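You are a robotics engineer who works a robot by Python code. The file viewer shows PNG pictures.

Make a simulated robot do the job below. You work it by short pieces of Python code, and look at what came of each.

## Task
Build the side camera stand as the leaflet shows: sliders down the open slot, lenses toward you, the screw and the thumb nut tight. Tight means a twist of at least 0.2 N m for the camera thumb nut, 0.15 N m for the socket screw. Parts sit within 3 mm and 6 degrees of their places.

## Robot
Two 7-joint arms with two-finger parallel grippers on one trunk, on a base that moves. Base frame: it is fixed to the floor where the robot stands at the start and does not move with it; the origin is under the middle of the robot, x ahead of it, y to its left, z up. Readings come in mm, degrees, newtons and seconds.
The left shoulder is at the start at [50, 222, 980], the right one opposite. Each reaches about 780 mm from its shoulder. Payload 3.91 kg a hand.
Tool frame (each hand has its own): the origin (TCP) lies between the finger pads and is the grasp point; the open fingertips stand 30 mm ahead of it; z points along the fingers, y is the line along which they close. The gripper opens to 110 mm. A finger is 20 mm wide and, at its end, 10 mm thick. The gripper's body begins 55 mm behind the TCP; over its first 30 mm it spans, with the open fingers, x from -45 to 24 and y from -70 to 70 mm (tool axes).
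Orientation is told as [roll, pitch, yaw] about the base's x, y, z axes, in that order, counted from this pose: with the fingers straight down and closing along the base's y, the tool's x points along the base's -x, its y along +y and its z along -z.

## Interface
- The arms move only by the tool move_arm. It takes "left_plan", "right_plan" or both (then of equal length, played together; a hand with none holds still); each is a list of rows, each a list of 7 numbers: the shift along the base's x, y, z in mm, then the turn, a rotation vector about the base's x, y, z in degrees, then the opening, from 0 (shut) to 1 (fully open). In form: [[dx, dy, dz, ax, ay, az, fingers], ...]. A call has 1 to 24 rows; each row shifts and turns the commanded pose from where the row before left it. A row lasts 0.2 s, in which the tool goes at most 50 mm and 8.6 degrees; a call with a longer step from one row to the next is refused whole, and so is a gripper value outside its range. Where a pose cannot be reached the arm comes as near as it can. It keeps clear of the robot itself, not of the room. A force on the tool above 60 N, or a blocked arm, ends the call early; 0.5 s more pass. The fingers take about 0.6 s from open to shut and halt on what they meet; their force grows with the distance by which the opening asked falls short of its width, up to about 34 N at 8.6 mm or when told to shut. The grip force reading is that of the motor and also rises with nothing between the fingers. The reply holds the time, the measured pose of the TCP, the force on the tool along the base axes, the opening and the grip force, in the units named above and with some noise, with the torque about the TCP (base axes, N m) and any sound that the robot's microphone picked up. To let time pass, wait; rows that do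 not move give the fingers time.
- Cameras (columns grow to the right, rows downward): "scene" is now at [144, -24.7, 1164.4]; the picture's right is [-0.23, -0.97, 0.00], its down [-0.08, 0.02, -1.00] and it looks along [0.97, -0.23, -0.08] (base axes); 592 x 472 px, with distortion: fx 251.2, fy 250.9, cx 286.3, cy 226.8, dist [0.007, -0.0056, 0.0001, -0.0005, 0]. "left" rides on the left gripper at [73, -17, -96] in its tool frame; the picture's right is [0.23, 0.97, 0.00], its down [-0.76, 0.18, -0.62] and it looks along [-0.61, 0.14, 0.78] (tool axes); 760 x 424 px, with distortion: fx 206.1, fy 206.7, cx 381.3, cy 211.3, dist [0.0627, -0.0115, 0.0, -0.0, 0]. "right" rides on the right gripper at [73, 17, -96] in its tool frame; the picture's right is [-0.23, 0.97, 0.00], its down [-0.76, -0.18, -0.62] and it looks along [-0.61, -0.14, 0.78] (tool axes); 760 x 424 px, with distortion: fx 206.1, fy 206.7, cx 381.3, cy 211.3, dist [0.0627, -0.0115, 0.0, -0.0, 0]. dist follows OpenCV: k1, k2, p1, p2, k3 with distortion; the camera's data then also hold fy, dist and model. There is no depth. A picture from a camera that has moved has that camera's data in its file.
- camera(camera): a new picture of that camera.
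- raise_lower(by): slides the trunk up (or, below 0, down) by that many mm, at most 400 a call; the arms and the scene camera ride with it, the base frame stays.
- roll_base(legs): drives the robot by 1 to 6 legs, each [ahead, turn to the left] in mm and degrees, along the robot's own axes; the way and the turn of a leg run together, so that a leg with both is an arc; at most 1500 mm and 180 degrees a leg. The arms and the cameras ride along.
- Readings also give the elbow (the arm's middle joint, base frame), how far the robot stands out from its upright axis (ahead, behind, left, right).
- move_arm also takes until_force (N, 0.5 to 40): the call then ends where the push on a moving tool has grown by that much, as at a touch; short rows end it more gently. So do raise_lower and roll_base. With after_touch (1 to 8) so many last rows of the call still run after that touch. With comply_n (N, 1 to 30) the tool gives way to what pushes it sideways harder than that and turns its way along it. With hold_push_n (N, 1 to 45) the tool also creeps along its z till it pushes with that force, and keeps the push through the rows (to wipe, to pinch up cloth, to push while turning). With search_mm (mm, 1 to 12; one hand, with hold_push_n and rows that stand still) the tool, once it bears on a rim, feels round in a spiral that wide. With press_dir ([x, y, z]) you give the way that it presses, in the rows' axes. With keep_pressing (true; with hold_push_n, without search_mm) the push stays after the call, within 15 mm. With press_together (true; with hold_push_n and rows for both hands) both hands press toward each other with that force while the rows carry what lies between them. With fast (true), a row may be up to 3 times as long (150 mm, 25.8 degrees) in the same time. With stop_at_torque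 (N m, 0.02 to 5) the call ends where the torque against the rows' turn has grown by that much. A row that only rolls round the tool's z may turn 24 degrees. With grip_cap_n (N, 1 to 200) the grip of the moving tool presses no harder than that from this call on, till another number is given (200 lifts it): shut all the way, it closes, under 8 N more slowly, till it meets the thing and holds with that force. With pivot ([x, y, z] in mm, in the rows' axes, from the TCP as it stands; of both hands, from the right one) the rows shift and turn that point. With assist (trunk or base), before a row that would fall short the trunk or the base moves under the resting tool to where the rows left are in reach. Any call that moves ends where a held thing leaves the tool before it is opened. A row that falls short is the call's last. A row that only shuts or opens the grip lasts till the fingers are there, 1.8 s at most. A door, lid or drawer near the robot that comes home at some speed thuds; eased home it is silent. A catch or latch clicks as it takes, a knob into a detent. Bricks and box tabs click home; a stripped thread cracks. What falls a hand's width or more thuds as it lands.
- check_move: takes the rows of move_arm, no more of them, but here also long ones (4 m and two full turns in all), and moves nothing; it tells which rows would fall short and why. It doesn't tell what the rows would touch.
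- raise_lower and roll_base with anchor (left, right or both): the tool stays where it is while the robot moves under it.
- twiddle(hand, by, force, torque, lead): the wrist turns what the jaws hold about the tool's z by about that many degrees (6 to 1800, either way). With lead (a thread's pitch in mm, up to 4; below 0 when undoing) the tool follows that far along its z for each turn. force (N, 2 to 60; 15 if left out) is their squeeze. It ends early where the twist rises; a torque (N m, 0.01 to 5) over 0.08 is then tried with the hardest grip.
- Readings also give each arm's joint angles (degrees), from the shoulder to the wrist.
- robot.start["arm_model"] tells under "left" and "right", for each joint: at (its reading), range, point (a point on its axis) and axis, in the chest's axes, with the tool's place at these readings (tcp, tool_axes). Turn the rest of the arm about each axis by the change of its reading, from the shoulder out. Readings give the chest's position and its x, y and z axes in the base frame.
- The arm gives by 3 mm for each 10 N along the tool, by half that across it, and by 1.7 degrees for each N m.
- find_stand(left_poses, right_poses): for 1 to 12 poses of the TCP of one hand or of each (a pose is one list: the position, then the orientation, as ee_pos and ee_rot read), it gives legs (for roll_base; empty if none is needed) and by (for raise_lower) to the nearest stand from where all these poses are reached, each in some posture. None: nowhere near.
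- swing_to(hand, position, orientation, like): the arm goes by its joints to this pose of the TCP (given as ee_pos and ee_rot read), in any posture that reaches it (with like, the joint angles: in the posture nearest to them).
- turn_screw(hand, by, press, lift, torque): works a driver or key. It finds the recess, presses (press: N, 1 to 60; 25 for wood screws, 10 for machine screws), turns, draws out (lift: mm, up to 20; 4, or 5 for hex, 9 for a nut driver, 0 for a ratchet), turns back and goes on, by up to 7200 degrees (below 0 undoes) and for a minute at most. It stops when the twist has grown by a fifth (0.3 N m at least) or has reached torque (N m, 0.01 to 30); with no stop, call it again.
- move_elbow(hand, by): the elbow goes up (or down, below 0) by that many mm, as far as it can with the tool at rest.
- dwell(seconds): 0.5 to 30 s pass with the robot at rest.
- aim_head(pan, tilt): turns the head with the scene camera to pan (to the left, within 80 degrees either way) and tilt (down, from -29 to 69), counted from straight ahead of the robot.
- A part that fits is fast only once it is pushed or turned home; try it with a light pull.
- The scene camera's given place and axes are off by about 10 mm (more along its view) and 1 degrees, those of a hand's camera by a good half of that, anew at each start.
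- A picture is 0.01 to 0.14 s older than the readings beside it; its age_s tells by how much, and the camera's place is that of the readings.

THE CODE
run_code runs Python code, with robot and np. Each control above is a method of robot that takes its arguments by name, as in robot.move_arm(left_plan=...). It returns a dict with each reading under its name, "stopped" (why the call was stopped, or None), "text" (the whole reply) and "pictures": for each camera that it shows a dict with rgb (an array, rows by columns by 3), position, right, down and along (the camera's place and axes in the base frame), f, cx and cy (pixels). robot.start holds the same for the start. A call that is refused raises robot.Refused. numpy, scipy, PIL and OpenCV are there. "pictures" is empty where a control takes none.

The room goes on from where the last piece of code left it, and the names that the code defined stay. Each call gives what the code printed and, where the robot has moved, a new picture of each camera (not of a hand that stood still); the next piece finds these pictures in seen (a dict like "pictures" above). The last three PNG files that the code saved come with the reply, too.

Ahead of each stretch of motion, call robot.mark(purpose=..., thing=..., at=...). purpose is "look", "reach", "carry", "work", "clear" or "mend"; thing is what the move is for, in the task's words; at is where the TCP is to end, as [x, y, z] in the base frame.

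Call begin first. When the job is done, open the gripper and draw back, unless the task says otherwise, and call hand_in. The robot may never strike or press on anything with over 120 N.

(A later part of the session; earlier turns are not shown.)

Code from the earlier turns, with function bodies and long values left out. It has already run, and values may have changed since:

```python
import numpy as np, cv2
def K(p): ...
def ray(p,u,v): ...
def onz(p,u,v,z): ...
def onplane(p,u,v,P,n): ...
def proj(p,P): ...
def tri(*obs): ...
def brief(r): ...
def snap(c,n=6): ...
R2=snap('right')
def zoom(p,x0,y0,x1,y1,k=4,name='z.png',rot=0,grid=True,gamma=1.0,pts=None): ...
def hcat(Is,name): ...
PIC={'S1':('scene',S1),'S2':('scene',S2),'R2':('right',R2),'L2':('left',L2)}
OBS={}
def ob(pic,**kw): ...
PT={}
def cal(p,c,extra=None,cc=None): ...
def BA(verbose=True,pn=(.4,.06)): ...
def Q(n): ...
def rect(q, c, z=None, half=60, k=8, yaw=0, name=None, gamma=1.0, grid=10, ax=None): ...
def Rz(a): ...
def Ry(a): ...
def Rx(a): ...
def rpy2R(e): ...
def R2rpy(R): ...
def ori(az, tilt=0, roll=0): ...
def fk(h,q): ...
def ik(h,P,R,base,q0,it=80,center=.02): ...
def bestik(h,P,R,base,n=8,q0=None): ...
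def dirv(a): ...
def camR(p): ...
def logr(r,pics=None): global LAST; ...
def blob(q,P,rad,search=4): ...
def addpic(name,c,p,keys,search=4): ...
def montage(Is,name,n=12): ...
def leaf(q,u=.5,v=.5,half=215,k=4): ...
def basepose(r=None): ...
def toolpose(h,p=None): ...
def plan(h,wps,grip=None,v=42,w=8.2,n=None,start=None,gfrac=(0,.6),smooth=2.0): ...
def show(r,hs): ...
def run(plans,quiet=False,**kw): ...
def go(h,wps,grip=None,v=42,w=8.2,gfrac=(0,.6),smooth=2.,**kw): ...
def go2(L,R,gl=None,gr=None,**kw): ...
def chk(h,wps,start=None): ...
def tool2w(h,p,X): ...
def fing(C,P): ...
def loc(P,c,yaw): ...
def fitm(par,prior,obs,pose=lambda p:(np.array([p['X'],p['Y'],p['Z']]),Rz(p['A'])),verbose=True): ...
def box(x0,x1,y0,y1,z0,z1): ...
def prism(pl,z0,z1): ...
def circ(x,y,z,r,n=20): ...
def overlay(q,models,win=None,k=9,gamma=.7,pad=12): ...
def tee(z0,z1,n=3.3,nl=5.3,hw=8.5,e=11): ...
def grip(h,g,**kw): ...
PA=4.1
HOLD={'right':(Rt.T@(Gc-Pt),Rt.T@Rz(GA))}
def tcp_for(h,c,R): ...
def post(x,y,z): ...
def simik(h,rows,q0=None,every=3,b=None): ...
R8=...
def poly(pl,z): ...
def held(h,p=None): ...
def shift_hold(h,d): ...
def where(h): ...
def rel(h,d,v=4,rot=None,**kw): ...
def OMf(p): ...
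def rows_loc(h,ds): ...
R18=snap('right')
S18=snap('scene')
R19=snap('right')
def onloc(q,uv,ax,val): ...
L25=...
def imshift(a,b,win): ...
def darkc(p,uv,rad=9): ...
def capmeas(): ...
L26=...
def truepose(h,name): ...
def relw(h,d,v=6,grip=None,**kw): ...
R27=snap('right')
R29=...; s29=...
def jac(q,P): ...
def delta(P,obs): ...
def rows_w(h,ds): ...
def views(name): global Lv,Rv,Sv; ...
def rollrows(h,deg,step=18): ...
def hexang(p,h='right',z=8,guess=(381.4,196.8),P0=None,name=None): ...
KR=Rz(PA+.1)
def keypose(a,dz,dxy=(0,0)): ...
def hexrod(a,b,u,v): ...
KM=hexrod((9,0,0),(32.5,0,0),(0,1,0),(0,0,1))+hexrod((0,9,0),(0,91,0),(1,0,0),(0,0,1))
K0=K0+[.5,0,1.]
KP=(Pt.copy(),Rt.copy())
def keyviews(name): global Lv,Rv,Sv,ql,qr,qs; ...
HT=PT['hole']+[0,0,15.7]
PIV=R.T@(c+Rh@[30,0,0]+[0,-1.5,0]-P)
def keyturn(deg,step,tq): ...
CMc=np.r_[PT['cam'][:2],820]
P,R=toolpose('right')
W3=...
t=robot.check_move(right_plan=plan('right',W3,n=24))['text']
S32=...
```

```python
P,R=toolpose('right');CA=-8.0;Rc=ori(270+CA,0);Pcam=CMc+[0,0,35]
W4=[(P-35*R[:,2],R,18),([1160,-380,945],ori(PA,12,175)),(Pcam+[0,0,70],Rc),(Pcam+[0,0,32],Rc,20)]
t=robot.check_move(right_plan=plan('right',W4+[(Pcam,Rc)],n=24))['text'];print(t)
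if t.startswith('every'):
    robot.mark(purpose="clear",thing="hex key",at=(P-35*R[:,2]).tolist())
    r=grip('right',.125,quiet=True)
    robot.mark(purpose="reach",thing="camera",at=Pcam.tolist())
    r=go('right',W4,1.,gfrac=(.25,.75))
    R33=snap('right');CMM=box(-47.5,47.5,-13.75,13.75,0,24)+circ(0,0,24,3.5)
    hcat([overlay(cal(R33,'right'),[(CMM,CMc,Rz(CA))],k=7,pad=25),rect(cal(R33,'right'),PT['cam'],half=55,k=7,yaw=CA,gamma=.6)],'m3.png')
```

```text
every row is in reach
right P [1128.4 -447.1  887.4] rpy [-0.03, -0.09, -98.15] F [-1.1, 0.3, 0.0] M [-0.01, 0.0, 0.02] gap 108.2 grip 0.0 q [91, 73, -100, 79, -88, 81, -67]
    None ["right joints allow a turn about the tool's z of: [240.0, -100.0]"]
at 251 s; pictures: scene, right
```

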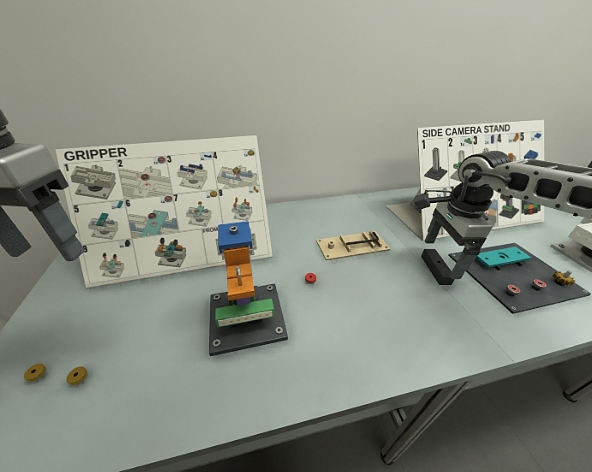

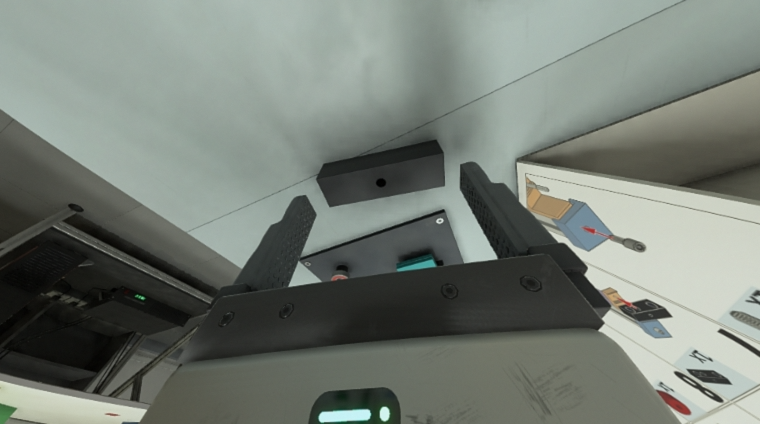

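View /workdir/runs/start0/m3.png

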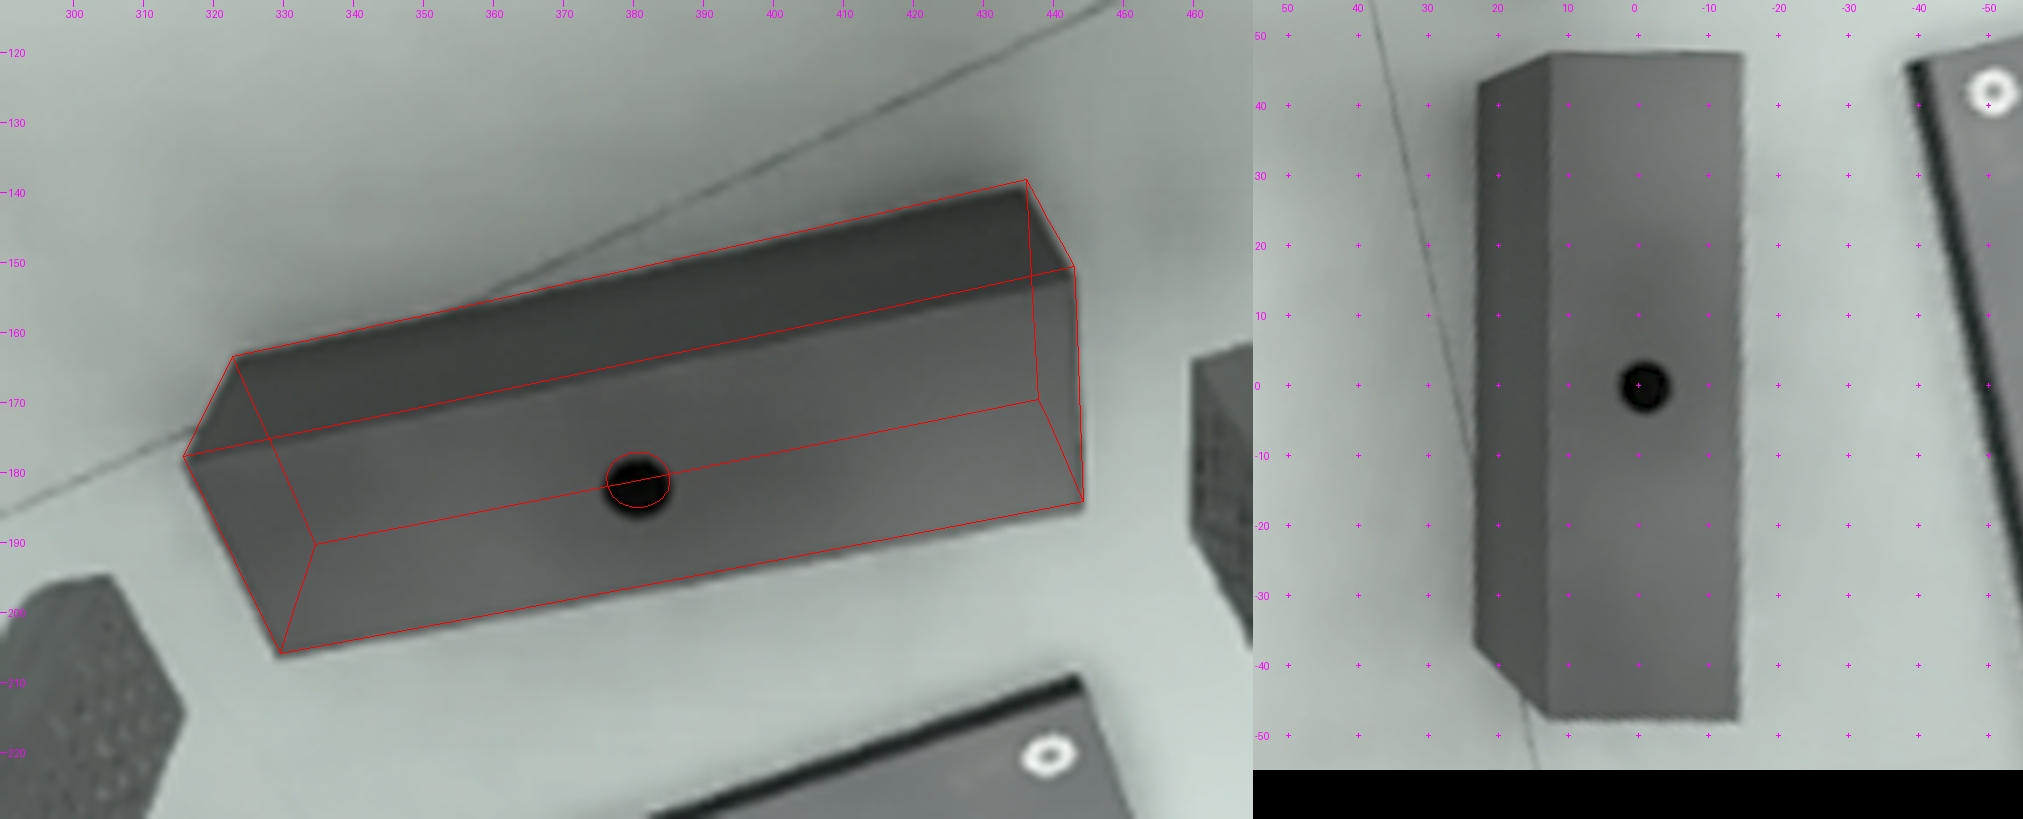

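```python
print(onz(cal(R33,'right'),*darkc(R33,(381,182.5),10),844))
hcat([zoom(L26,35,105,85,140,12,None),zoom(L25,405,25,445,60,12,None),zoom(R29,298,82,335,115,12,None),zoom(S18,228,258,250,290,12,None),zoom(S32,228,258,250,290,12,None)],'m4.png')
```

```text
[1127.9 -446.9  844. ]
at 251 s; pictures: none, as the robot has not moved
```

View /workdir/runs/start0/m4.png

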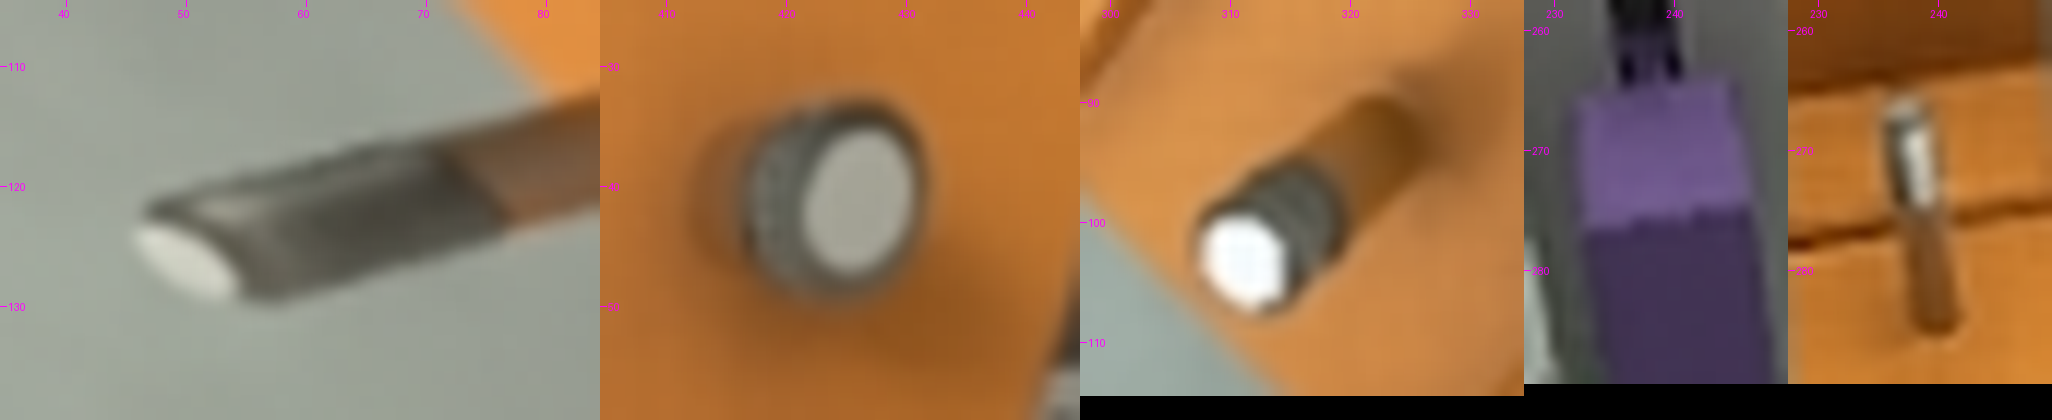

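```python
r=relw('right',[-.5,.2,-32.3],v=14);r=grip('right',0)
R34=snap('right');Pt,Rt=toolpose('right',R34);HUV=darkc(R34,(381,202),11)
h=onz(cal(R34,'right'),*HUV,844);print(HUV,h)
HOLD['right']=(Rt.T@(h-[0,0,24]-Pt),Rt.T@Rz(R2rpy(Rt)[2]+90));print(HOLD['right'][0])
STUD=post(-68.5,.3,-.5)
Pa,Ra=tcp_for('right',STUD+[0,0,6],Rz(PA-90))
WR=[(Pt+[0,0,60],Rt,28),([1075,-230,1030],ori(222,0)),(Pa+[0,-110,25],ori(190,0)),(Pa+[0,0,25],Ra),(Pa,Ra,12)]
t=robot.check_move(right_plan=plan('right',WR+[(Pa-[0,0,45],Ra)],n=24))['text'];print(t)
if t.startswith('every') and 91<r['right_finger_gap']<97:
    robot.mark(purpose="carry",thing="camera",at=(Pa-[0,0,41]).tolist())
    r=go('right',WR);where('right')
    R35=snap('right');L35=snap('left');S35=snap('scene');c,Rh=held('right')
    m=[(CMM,c,Rh),(circ(0,0,0,3)+circ(0,0,-35,3),STUD,np.eye(3))]
    hcat([overlay(cal(R35,'right'),m,k=5,pad=25),overlay(dict(s29,rgb=S35['rgb']),[],(190,230,280,305),10)],'m5.png')
```

```text
right P [1127.2 -446.9  854.1] rpy [0.06, -0.1, -98.25] F [0.6, -0.4, -0.3] M [0.03, 0.03, 0.04] gap 108.2 grip 0.0 q [87, 72, -101, 78, -88, 76, -67]
    None ["right joints allow a turn about the tool's z of: [240.0, -100.0]"]
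right P [1126.9 -447.   855.4] rpy [0.05, -0.14, -98.28] F [0.1, -0.3, -0.1] M [0.0, 0.01, 0.03] gap 95.0 grip 33.9 q [87, 72, -101, 78, -88, 76, -67]
    None ['left_mean force: [-0.14, 0.16, -0.04]', 'right_mean force: [-0.09, -0.21, -0.09]', "right joints allow a turn about the tool's z of: [240.0, -100.0]"]
[381.  200.7] [1128.9 -441.6  844. ]
[ 5.6  1.2 35.4]
every row is in reach
right P [1000.5    5.  1054.3] rpy [0.0, 0.19, -175.69] F [0.5, 1.4, -0.7] M [0.04, 0.0, 0.0] gap 95.0 grip 33.6 q [113, 20, -93, 100, -68, 91, 84]
    None ["right joints allow a turn about the tool's z of: [130.0, -260.0]"]
  held at [-66.62, 1.02, 2.95] [0.33, 0.04, -89.79] Floc [ 0.6  1.4 -0.7]
at 258 s; pictures: scene, right, m5.png
```

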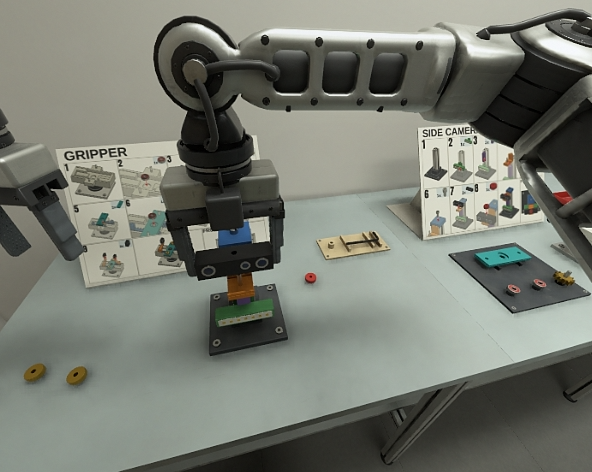

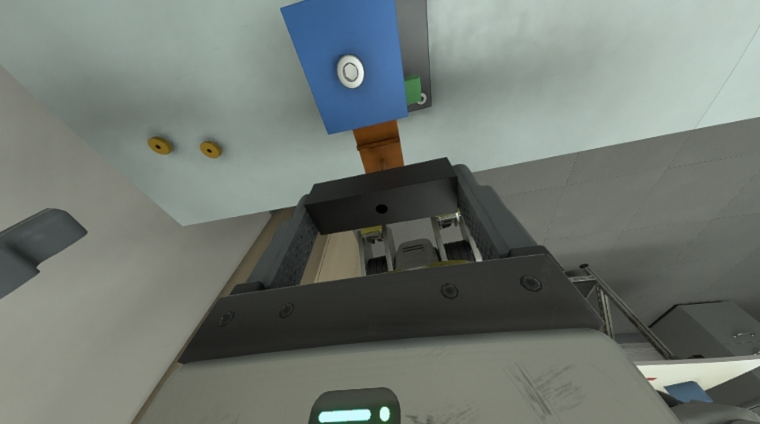

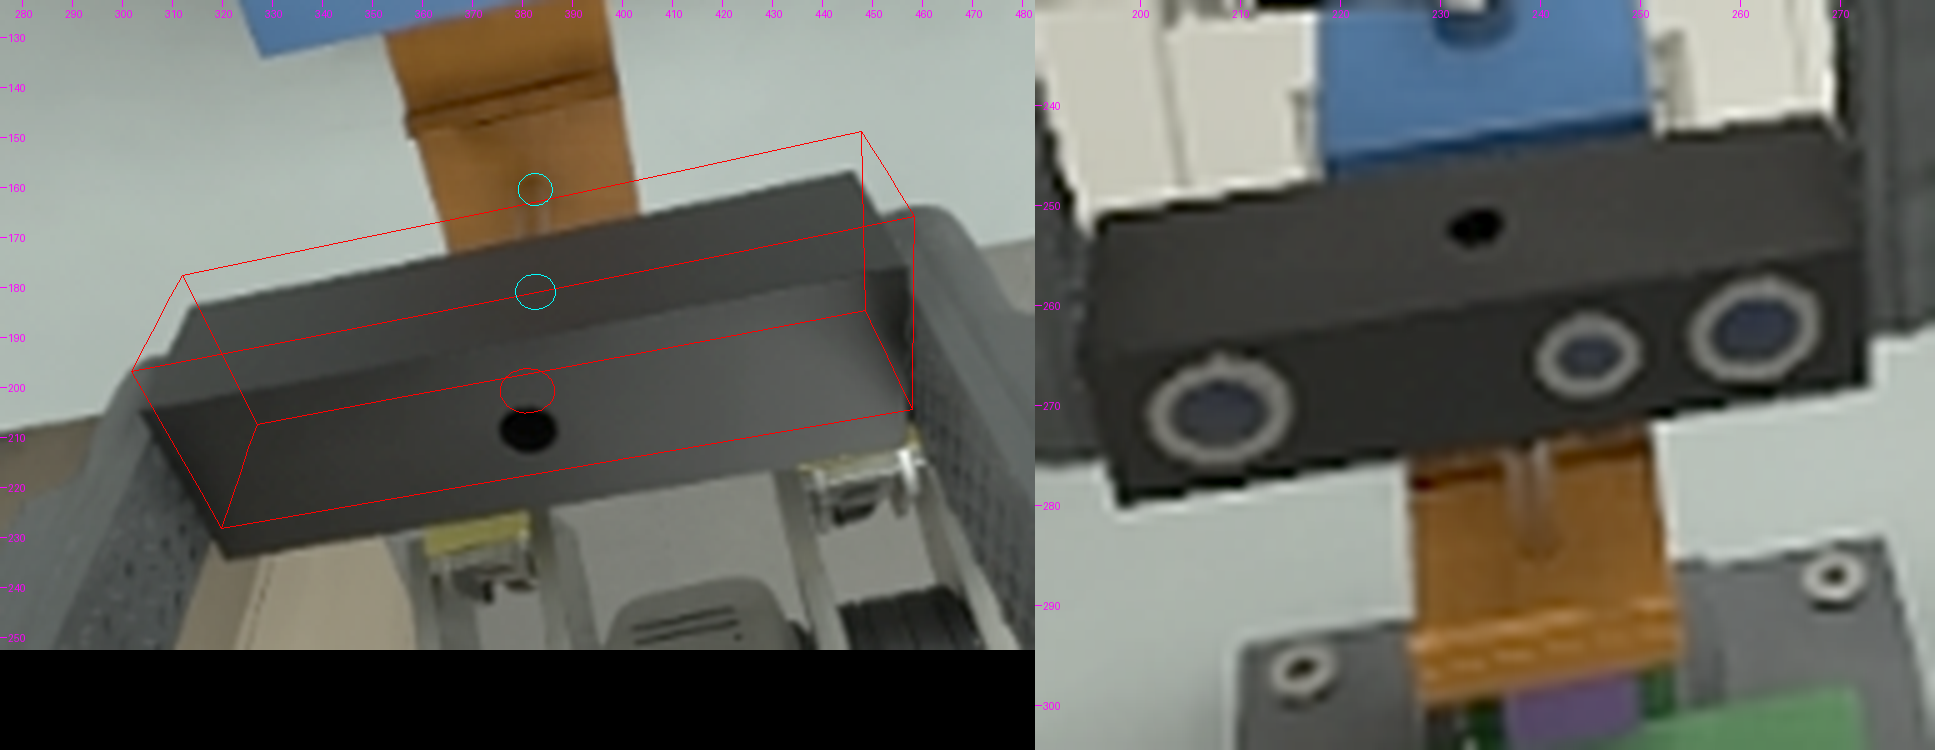

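```python
ob('L26',stop=(50,126.3));ob('R23',stop=(191,275.8,.6));PT['stop']=STUD;PT['head']=HT
Is=addpic('R29','right',R29,['bFL','bBL','red'],3);ob('R29',stop=(311.1,103.3))
Is+=addpic('L25','left',L25,['bFR','bBR','red','g1','g2','tFL','tBL'],3);ob('L25',stop=(426,41.2))
Is+=addpic('R35','right',R35,['g1','g2'],4)
Is+=addpic('S35','scene',S35,['bFL','bFR','bBL','bBR','g1','g2','red','tFL','tBL','tFR'],3)
Is+=addpic('L35','left',L35,['bFL','bFR','bBL','g1','g2'],3)
montage(Is,'n1.png',13)
hcat([zoom(R35,325,45,375,100,8,None),zoom(R35,360,150,405,220,9,None,gamma=.6),zoom(L35,0,60,200,240,5,None,gamma=.7)],'n2.png')
```

```text
at 258 s; pictures: n1.png, n2.png
```

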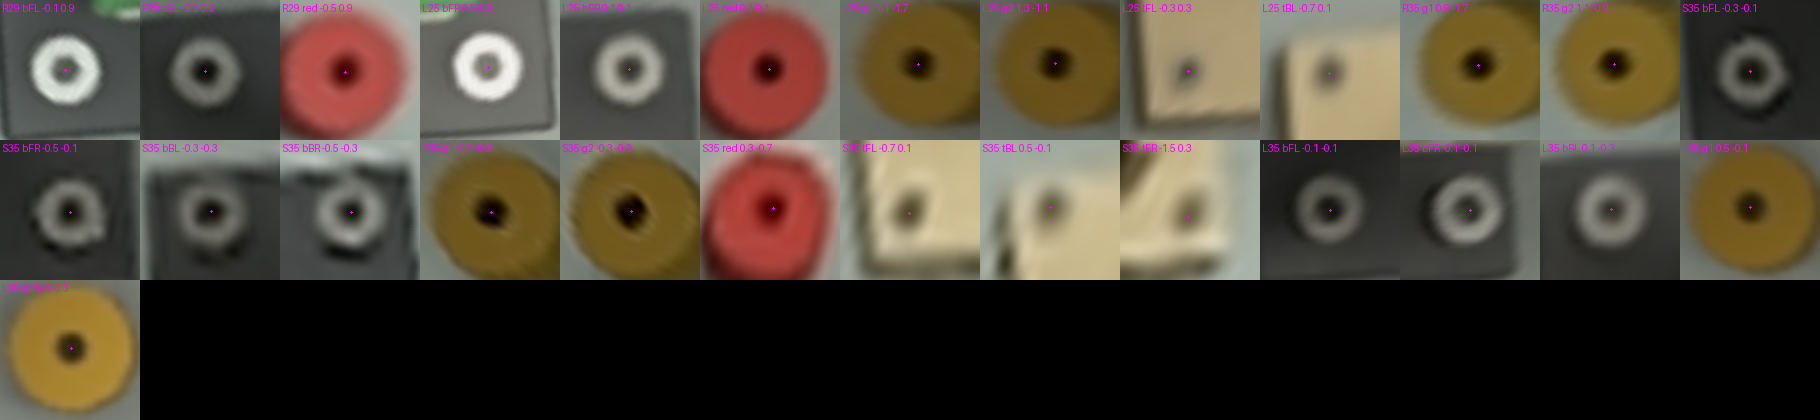

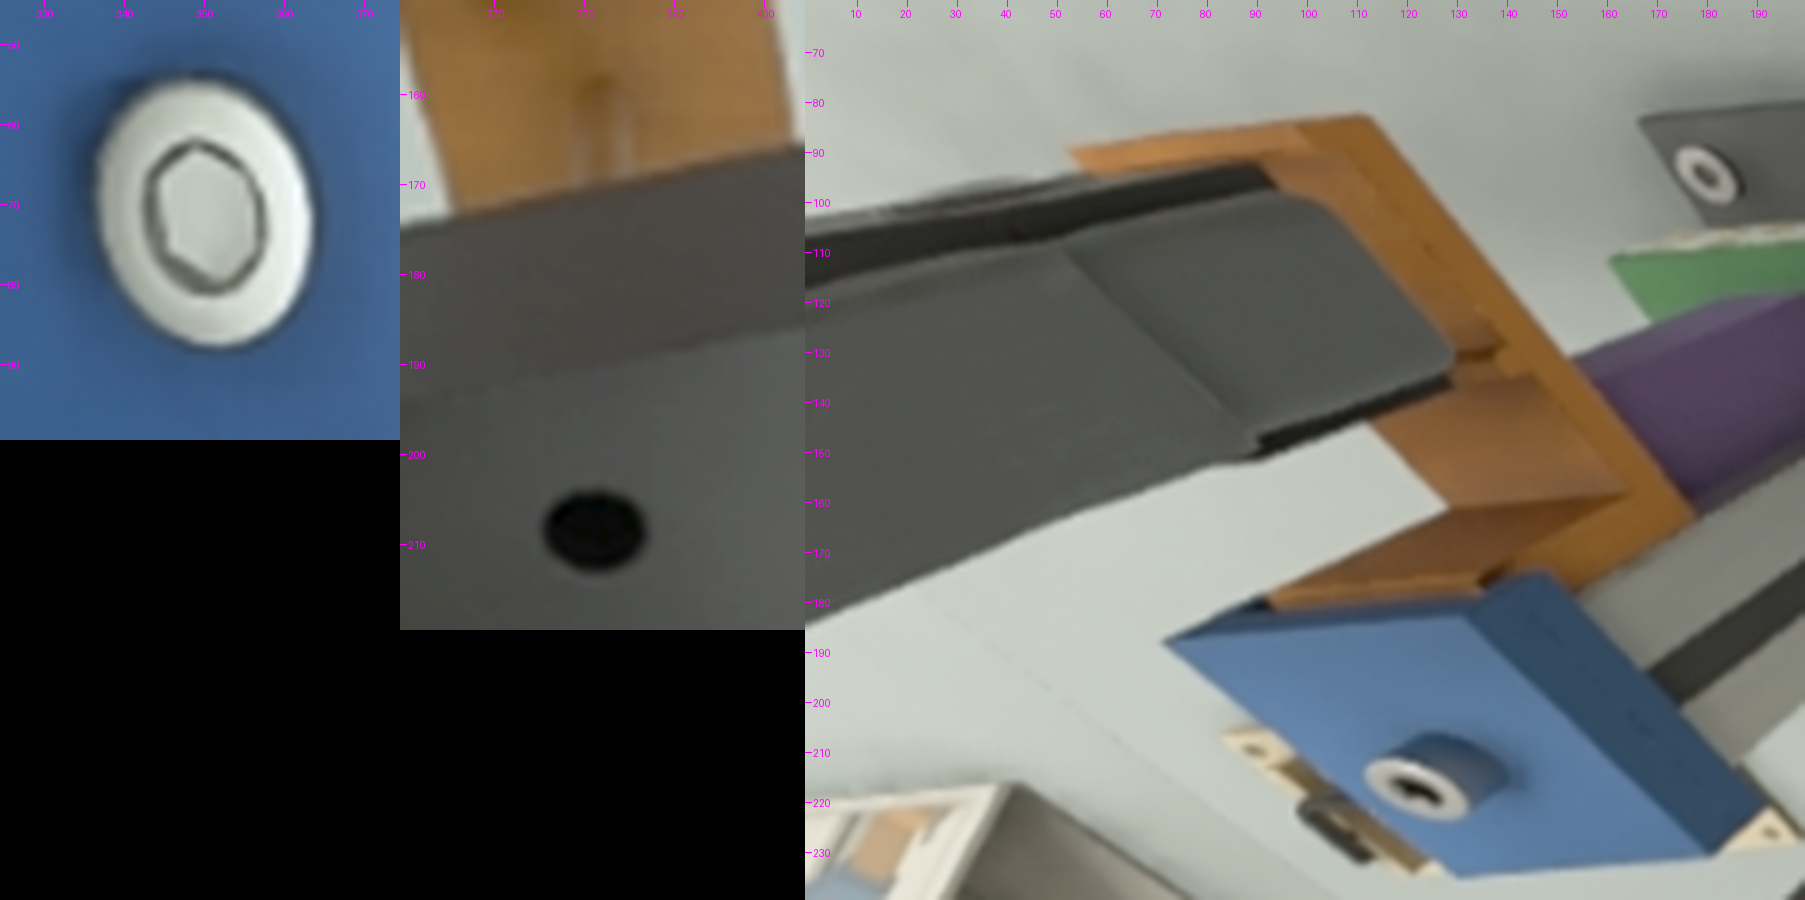

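```python
ob('R35',head=(350.0,71.9),ch=(381.2,208.5));ob('L35',head=(122,217.3));ob('S35',head=(232.7,227.3),ch=(233.5,252.2));ob('S18',stop=(237,266.5,.5))
PT['ch']=STUD+[-4,0,28]
BA(False,pn=(.7,.15))
for k in('stop','ch','head','cap'):print(k,np.round(loc(PT[k],PT['hole'],PA),2).tolist(),[(p,np.round(proj(Q(p),PT[k])[0]-OBS[(p,kk)][:2],1).tolist()) for p,kk in OBS if kk==k])
STUD=PT['stop'].copy();P,R=truepose('right','R35');print(P,R2rpy(R),R.T@(PT['ch']-P))
f=fitm(dict(X=1000,Y=4,Z=1019,A=PA,w=13.75,L=47.5,H=24),dict(L=.2,H=.5),[(Q('R35'),e,uv) for e,uv in[('0,0,H',(381.2,208.5)),('w,L,0',(313.6,183.7)),('w,-L,0',(446,156.5)),('w,L,H',(303.3,204.6)),('-w,L,H',(321,234.6))]]+[(Q('S35'),e,uv) for e,uv in[('0,0,H',(233.5,252.2)),('-w,L,0',(197.7,280.3)),('-w,-L,0',(273.2,268)),('w,L,H',(195.4,250.8))]])
print(loc([f['X'],f['Y'],f['Z']],STUD,PA))
m=[(CMM,np.array([f['X'],f['Y'],f['Z']]),Rz(f['A']+90)),(circ(0,0,0,3)+circ(0,0,-36,3),STUD,np.eye(3))]
hcat([overlay(Q('R35'),m,k=5,pad=15),overlay(Q('L35'),m,(0,70,170,180),6)],'n3.png')
```

```text
stop [-69.17, -0.0, 0.1] [('L26', [0.1, -0.0]), ('R23', [-0.2, 0.9]), ('R29', [0.0, 0.1]), ('L25', [-0.0, -0.1]), ('S18', [0.1, -0.0])]
ch [-72.16, 1.74, 28.75] [('R35', [0.1, -0.0]), ('S35', [-0.1, -0.0])]
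head [0.28, 0.7, 15.8] [('R35', [-0.0, 0.0]), ('L35', [-0.0, 0.2]), ('S35', [-0.0, 0.3])]
cap [0.39, -0.39, 7.53] [('L26', [-0.1, 0.0]), ('R23', [0.0, -0.1]), ('S18', [-0.2, 0.0])]
[1000.2    4.8 1054.6] [  -0.1    0.2 -175.7] [ 0.5  0.2 10. ]
X 1000.64(0.22), Y 4.74(0.16), Z 1019.64(0.41), A 4.44(0.24), w 14.00(0.24), L 47.47(0.14), H 24.61(0.43)
res [[-0.3, -0.4], [-0.2, 0.6], [0.9, 0.1], [0.1, -0.7], [0.3, 0.4], [-0.4, 0.5], [0.3, -0.3], [-1.1, -0.1], [-0.6, 0.1]]
[-3.1  1.9  3.7]
at 258 s; pictures: n3.png
```

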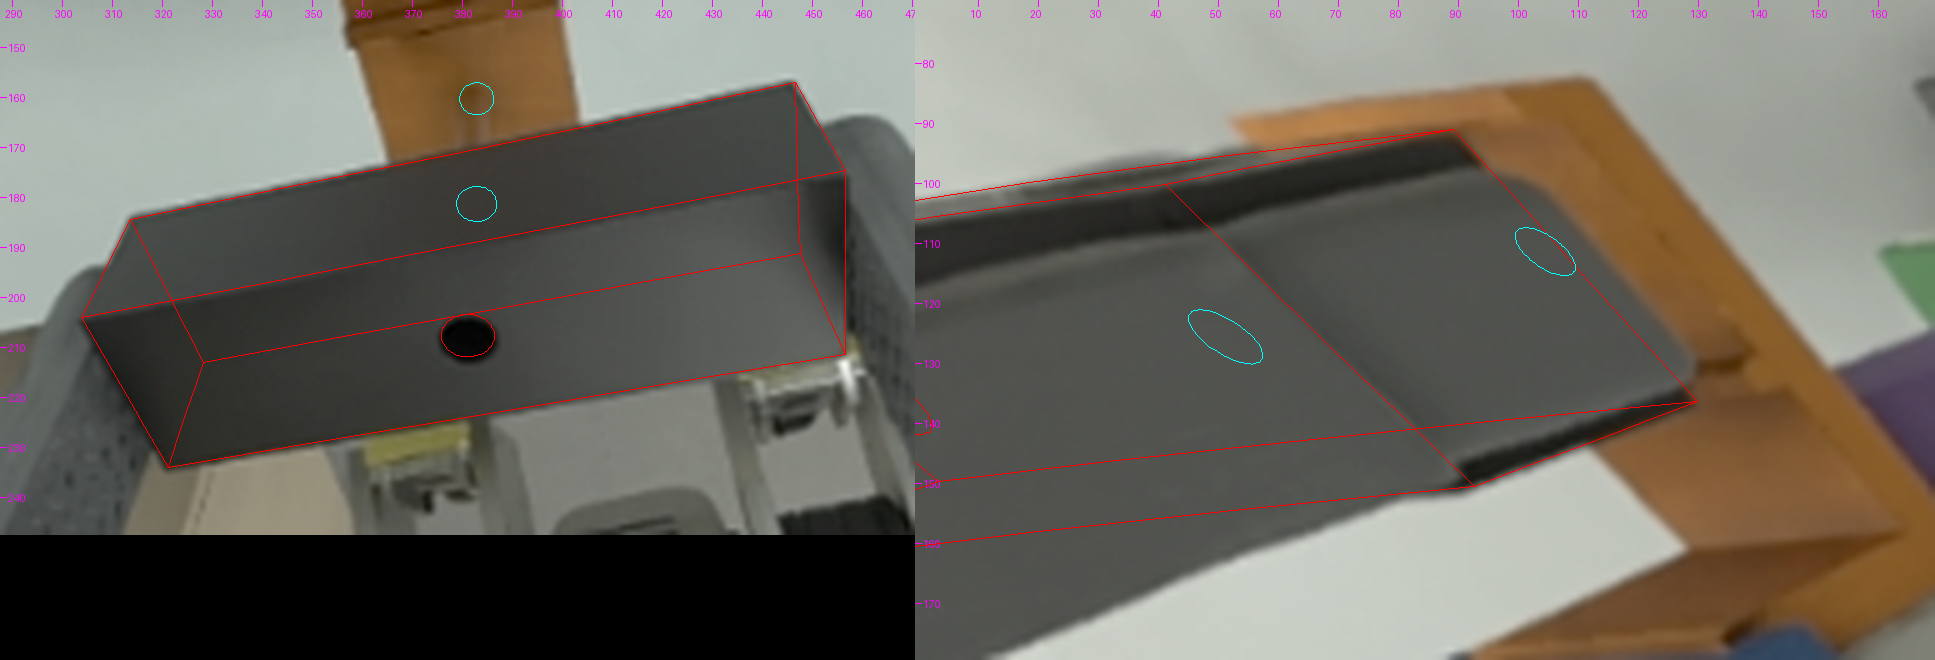

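```python
r=run({'right':rows_loc('right',[(1.6,-.8,0),(1.45,-.7,-.3),(0,0,-1),(0,0,-1.2),(0,0,-1.2),(0,0,-1.5),(0,0,-2),(0,0,-3)]+[(0,0,-4.5)]*5+[(0,0,-2)]*2+[(0,0,-1)]*7)},until_force=4)
R36=snap('right');L36=snap('left');S36=snap('scene')
m=[(CMM,STUD+[0,0,-36.5],Rz(PA+90))]
hcat([overlay(cal(R36,'right'),m,k=5,pad=15),overlay(dict(Q('L35'),rgb=L36['rgb']),m,(20,70,190,180),6)],'n4.png')
```

```text
right P [1003.     2.5 1017.5] rpy [-0.04, 0.06, -175.67] F [0.1, 0.6, 0.4] M [0.03, 0.0, -0.02] gap 95.0 grip 34.2 q [109, 21, -96, 102, -72, 88, 85]
    stopped in row 21 (right hand): the force on the tool changed by as much as was asked; the commanded pose now lies on the row's line, as far along as the tool got ["right joints allow a turn about the tool's z of: [90.0, -260.0]", "stopped in row 21 (right hand): the force on the tool changed by as much as was asked; the commanded pose now lies on the row's line, as far along as the tool got"]
at 263 s; pictures: scene, right, n4.png
```

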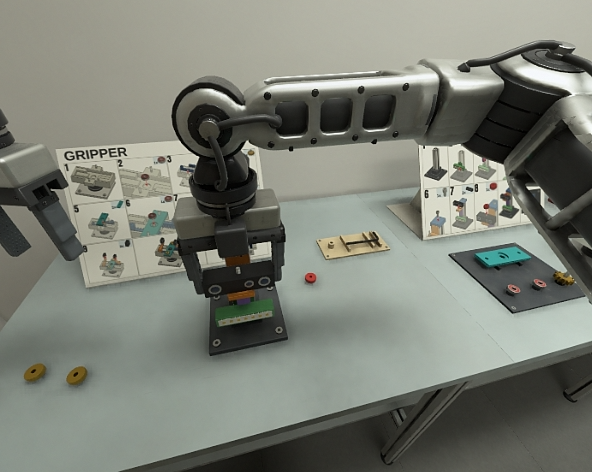

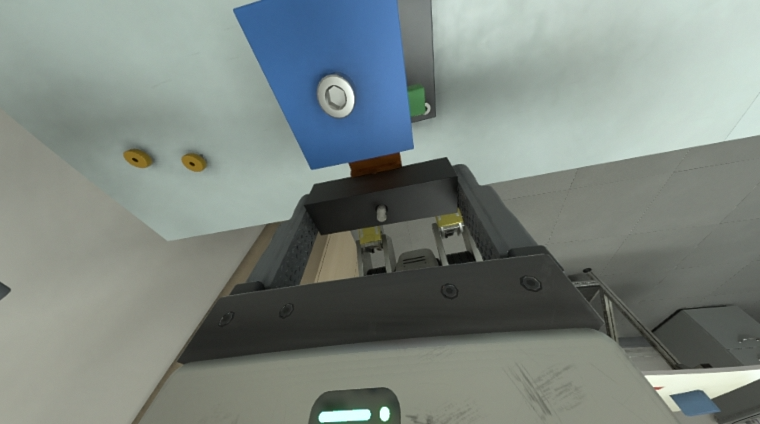

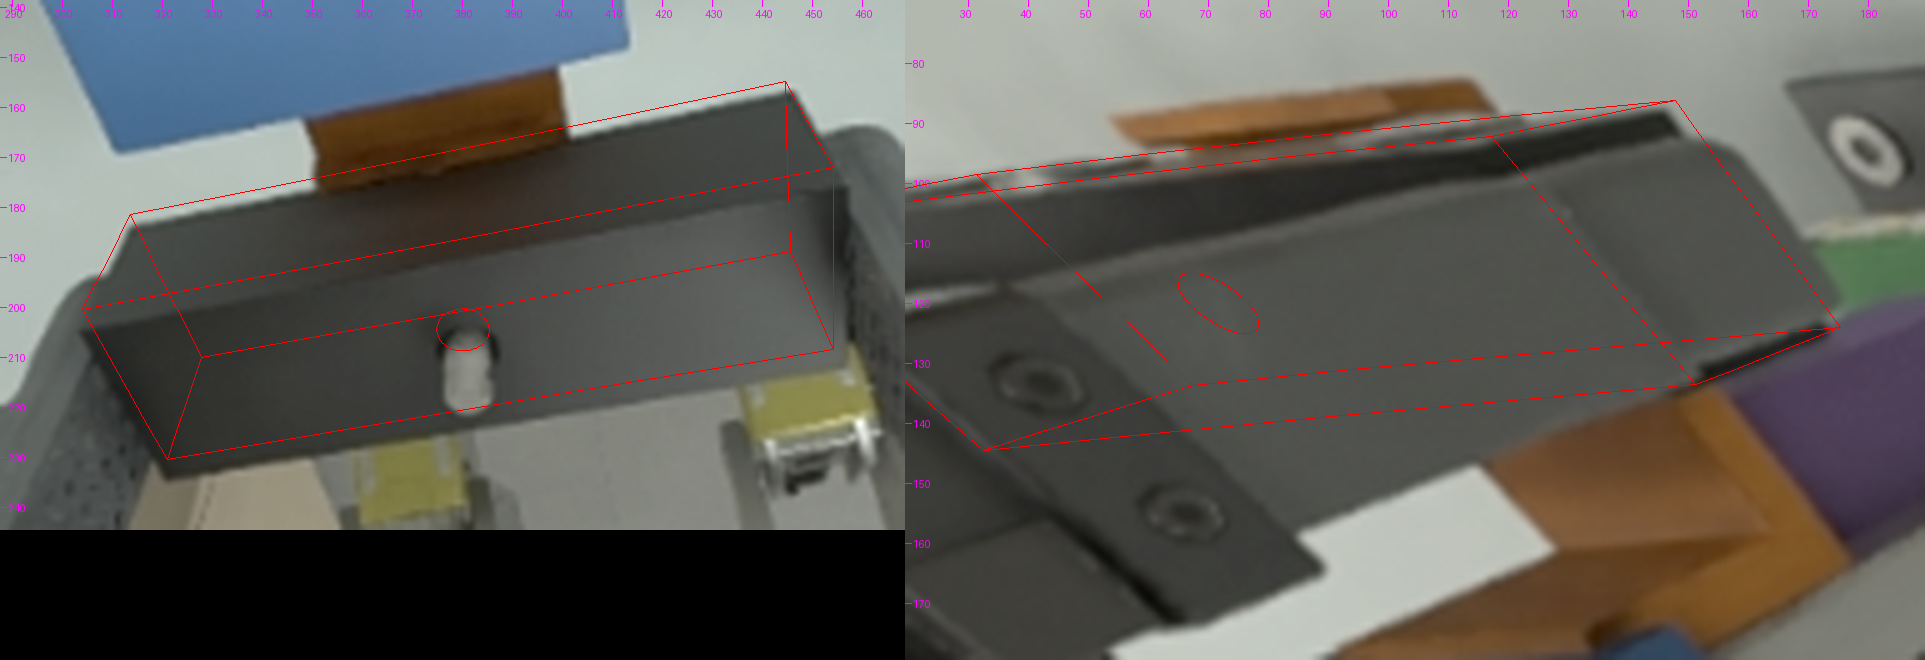

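```python
P,R=toolpose('right');NC=PT['red'].copy();Rn=ori(262,0);Pn=np.r_[NC[:2],854.]
W5=[(P+[0,0,55],R,25),([1075,-110,1040],ori(222,0)),(Pn+[0,0,70],Rn),(Pn+[0,0,16],Rn,20)]
t=robot.check_move(right_plan=plan('right',W5+[(Pn,Rn)],n=24))['text'];print(t)
if t.startswith('every'):
    robot.mark(purpose="clear",thing="camera",at=(P+[0,0,55]).tolist())
    r=grip('right',.97,quiet=True)
    robot.mark(purpose="reach",thing="camera thumb nut",at=Pn.tolist())
    r=go('right',W5,.40,gfrac=(.3,.8))
    R37=snap('right');L37=snap('left');S37=snap('scene')
    hcat([overlay(dict(Q('L35'),rgb=L37['rgb']),m,(0,70,190,180),6),overlay(dict(Q('S35'),rgb=S37['rgb']),m,k=8)],'t1.png')
    NM=circ(0,0,0,13)+circ(0,0,0,3)+circ(0,0,-7,13)
    hcat([overlay(cal(R37,'right'),[(NM,NC,np.eye(3))],(335,145,430,225),9),zoom(R27,135,70,230,145,9,None)],'t2.png')
```

```text
every row is in reach
right P [1138.8 -139.2  870.1] rpy [0.18, -0.25, -97.96] F [0.2, -0.1, 0.0] M [0.02, -0.02, 0.0] gap 44.1 grip 0.1 q [88, 38, -99, 86, -91, 80, -24]
    None ["right joints allow a turn about the tool's z of: [190.0, -140.0]"]
at 267 s; pictures: scene, right, t1.png, t2.png
```

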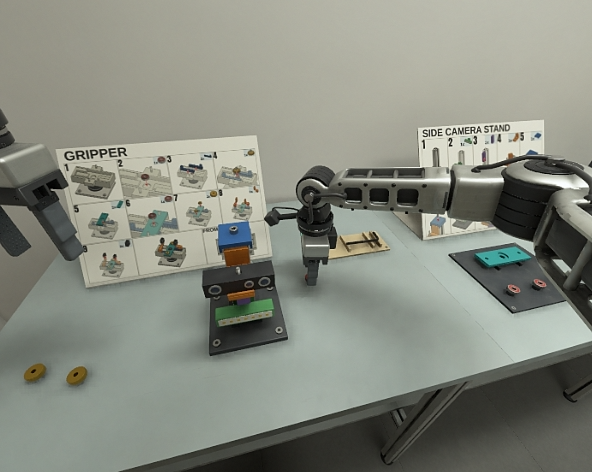

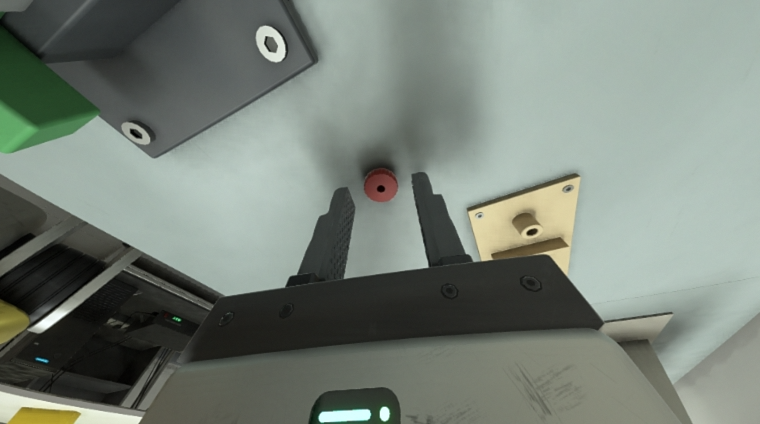

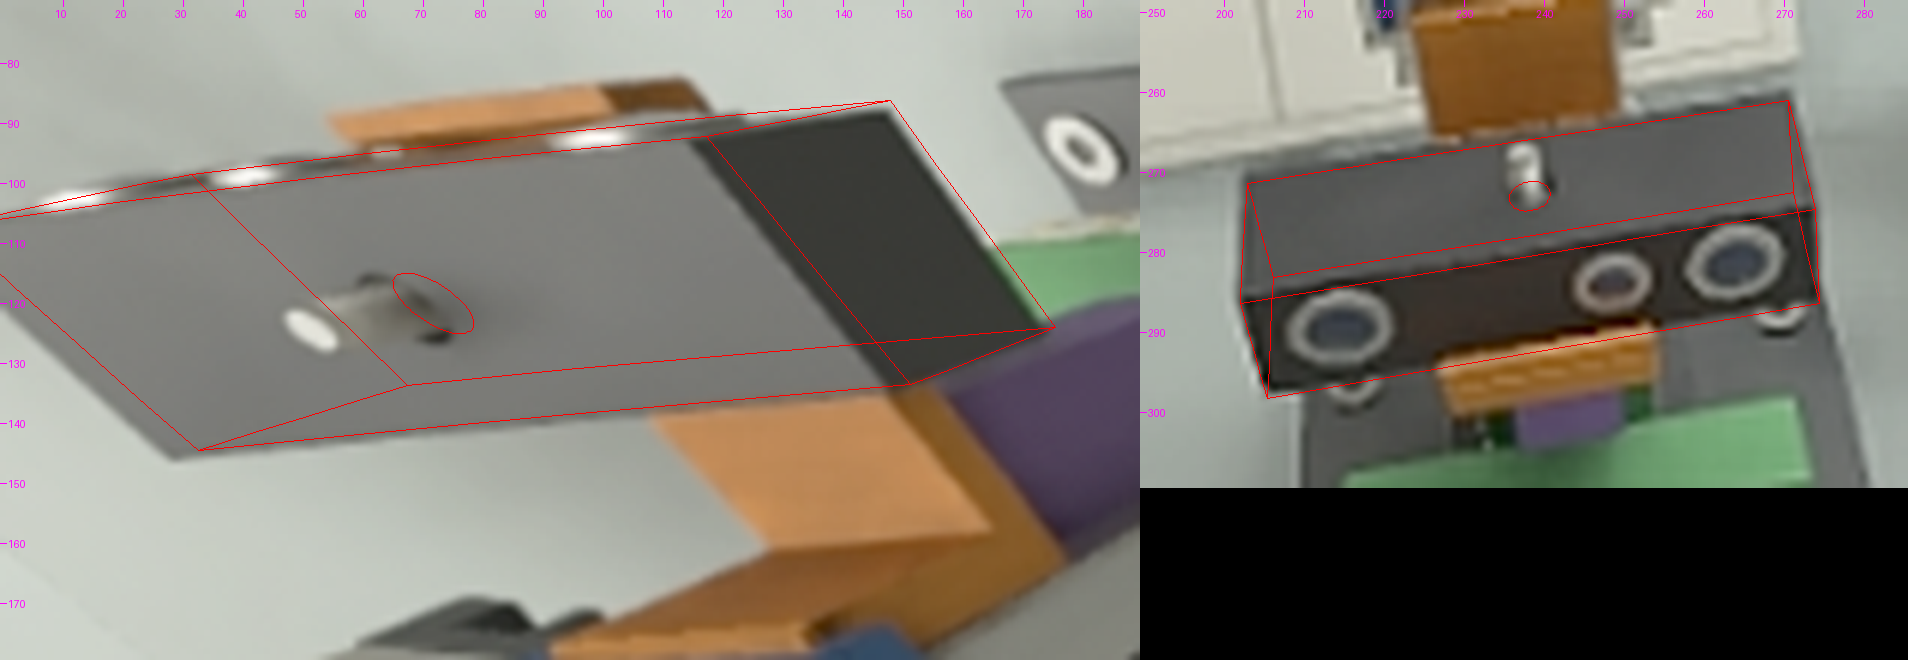

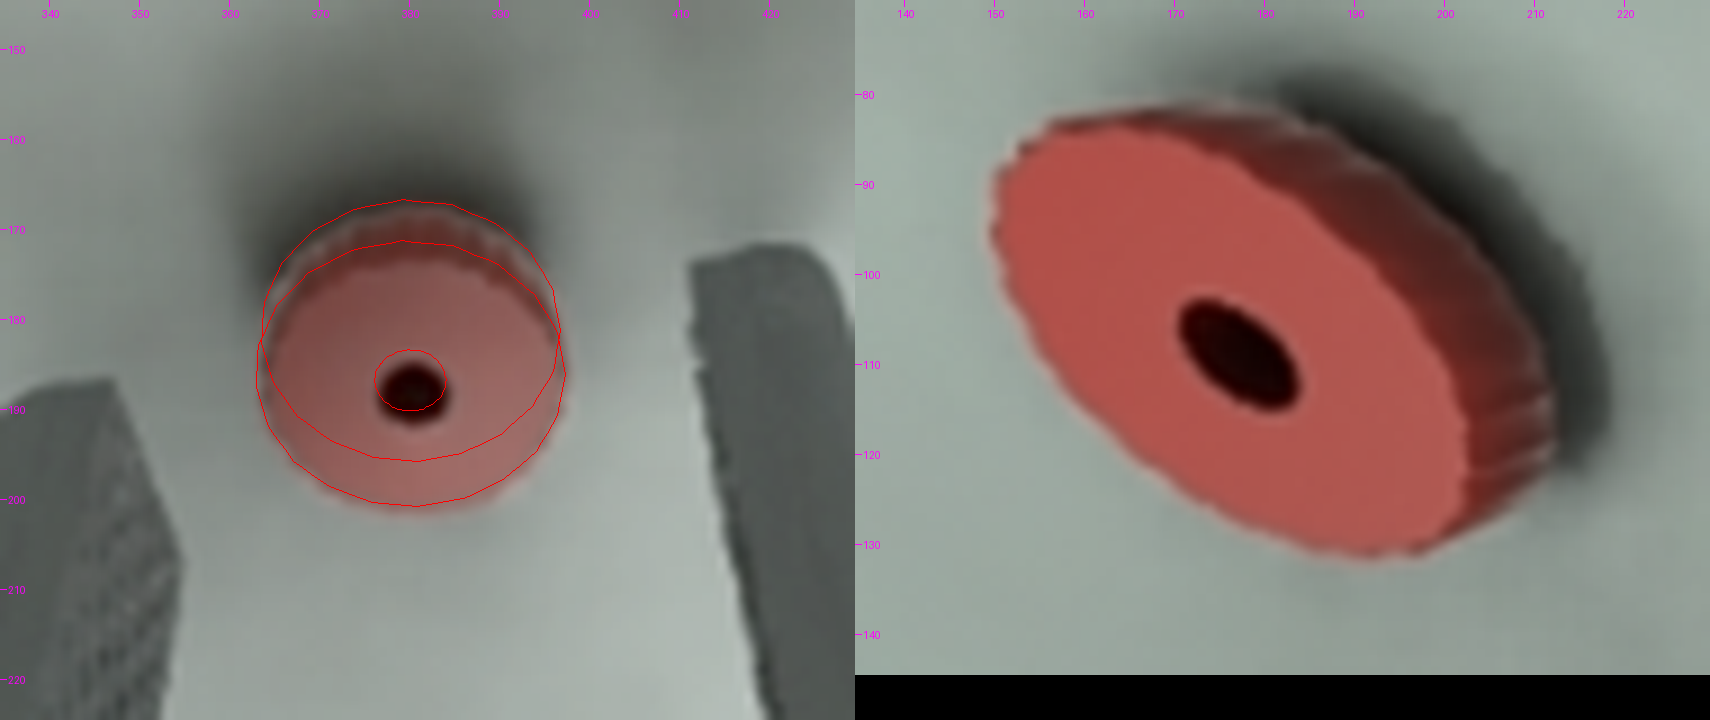

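```python
l26=Q('L26')
print('shelf top',onloc(l26,(106.5,89.2),1,18),onloc(l26,(139.5,128.8),1,18),onloc(l26,(164.6,158),1,18),'rib top',onloc(l26,(100.5,88.8),1,18),onloc(l26,(136.3,130.8),1,18))
l37=dict(Q('L35'),rgb=L37['rgb']);dd=imshift(L35,L37,(160,60,300,170));print(dd)
print('cam bottom',onloc(l37,np.array((147.3,87.3))-dd,1,47.5),onloc(l37,np.array((173.8,124.8))-dd,1,47.5),'top',onloc(l37,np.array((114,92.5))-dd,1,47.5),onloc(l37,np.array((28.3,146.3))-dd,1,-47.5),onloc(l37,np.array((67,121))-dd,1,0))
PIC['R37']=('right',R37)
ob('R37',red=(380.4,188.3),tFL=tuple(darkc(R37,(479.5,215),3)),tBL=tuple(darkc(R37,(568,188.5),4)))
Is=addpic('R37','right',R37,['bFR','bBR','tFL','tBL'],3);montage(Is,'t3.png')
for k in('bFR','bBR'):OBS[('R37',k)]+=(1.,)
BA(False,pn=(.7,.15));P,R=truepose('right','R37');print(P,R2rpy(R),PT['red'],R.T@(PT['red']-P));STUD=PT['stop'].copy()
```

```text
shelf top [-83.8  18.  -35. ] [-54.8  18.  -34.7] [-28.3  18.  -34.9] rib top [-84.7  18.  -31.3] [-54.2  18.  -31.2]
[0.3 0.3]
cam bottom [-82.6  47.5 -35.4] [-55.7  47.5 -34.5] top [-83.4  47.5 -10.3] [-55.5 -47.5  -9.6] [-69.6   0.   -9.6]
[1138.9 -138.4  869.1] [  0.1  -0.1 -98. ] [1137.9 -139.5  832.3] [-1.2 -0.9 36.8]
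at 267 s; pictures: t3.png
```

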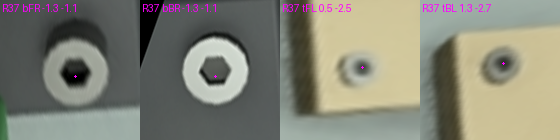

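```python
r=relw('right',R@np.array([-1.4,-.9,15.4]),v=8);r=grip('right',0)
R38=snap('right');Pt,Rt=toolpose('right',R38)
zoom(R38,345,165,420,230,10,'t4.png',gamma=.7,pts=proj(cal(R38,'right'),tool2w('right',R38,[0,0,21.8])))
Ra=Rz(340-R2rpy(Rt)[2])@Rt;Pa=STUD+[0,0,34+7]
WR=[(Pt+[0,0,60],Rt,30),([1095,-115,1050],ori(300,0)),(Pa+[5,-60,35],ori(330,0)),(Pa+[0,0,30],Ra),(Pa,Ra,12)]
t=robot.check_move(right_plan=plan('right',WR+[(Pa-[0,0,20],Ra)],n=24))['text'];print(t)
if t.startswith('every') and 22<r['right_finger_gap']<27:
    robot.mark(purpose="carry",thing="camera thumb nut",at=(STUD+[0,0,33]).tolist())
    r=go('right',WR);print(Pa)
    R39=snap('right');L39=snap('left');S39=snap('scene');P,R=toolpose('right')
    NM=circ(0,0,21.8,12.8)+circ(0,0,21.8,3)+circ(0,0,29.3,12.8)+circ(0,0,34,6)
    m=[(NM,P,R),(circ(0,0,0,2.3),STUD,np.eye(3))]
    hcat([overlay(cal(R39,'right'),m,(340,150,425,230),7),overlay(dict(Q('L35'),rgb=L39['rgb']),m,(0,95,90,165),8),overlay(dict(Q('S35'),rgb=S39['rgb']),m,(215,235,260,285),11)],'t5.png')
```

```text
right P [1136.9 -139.7  853.3] rpy [0.21, -0.11, -98.0] F [0.8, 0.5, 0.4] M [-0.02, -0.02, 0.01] gap 44.1 grip 0.1 q [87, 38, -99, 86, -92, 78, -24]
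    None ["right joints allow a turn about the tool's z of: [190.0, -140.0]"]
right P [1136.8 -139.7  853.3] rpy [0.21, -0.11, -97.99] F [0.4, -0.2, -0.9] M [0.01, 0.0, -0.01] gap 24.3 grip 34.1 q [87, 38, -99, 86, -92, 78, -24]
    None ['left_mean force: [-0.13, 0.19, -0.04]', 'right_mean force: [0.16, 0.08, -0.18]', "right joints allow a turn about the tool's z of: [190.0, -140.0]"]
every row is in reach
right P [1004.6    1.8 1057.8] rpy [0.04, 0.01, -20.1] F [-0.2, -0.4, 0.8] M [0.03, 0.0, 0.02] gap 24.3 grip 33.3 q [105, 21, -84, 99, -74, 99, -70]
    None ["right joints allow a turn about the tool's z of: [280.0, -100.0]"]
[1003.8    3.  1057. ]
at 273 s; pictures: scene, right, t4.png, t5.png
```

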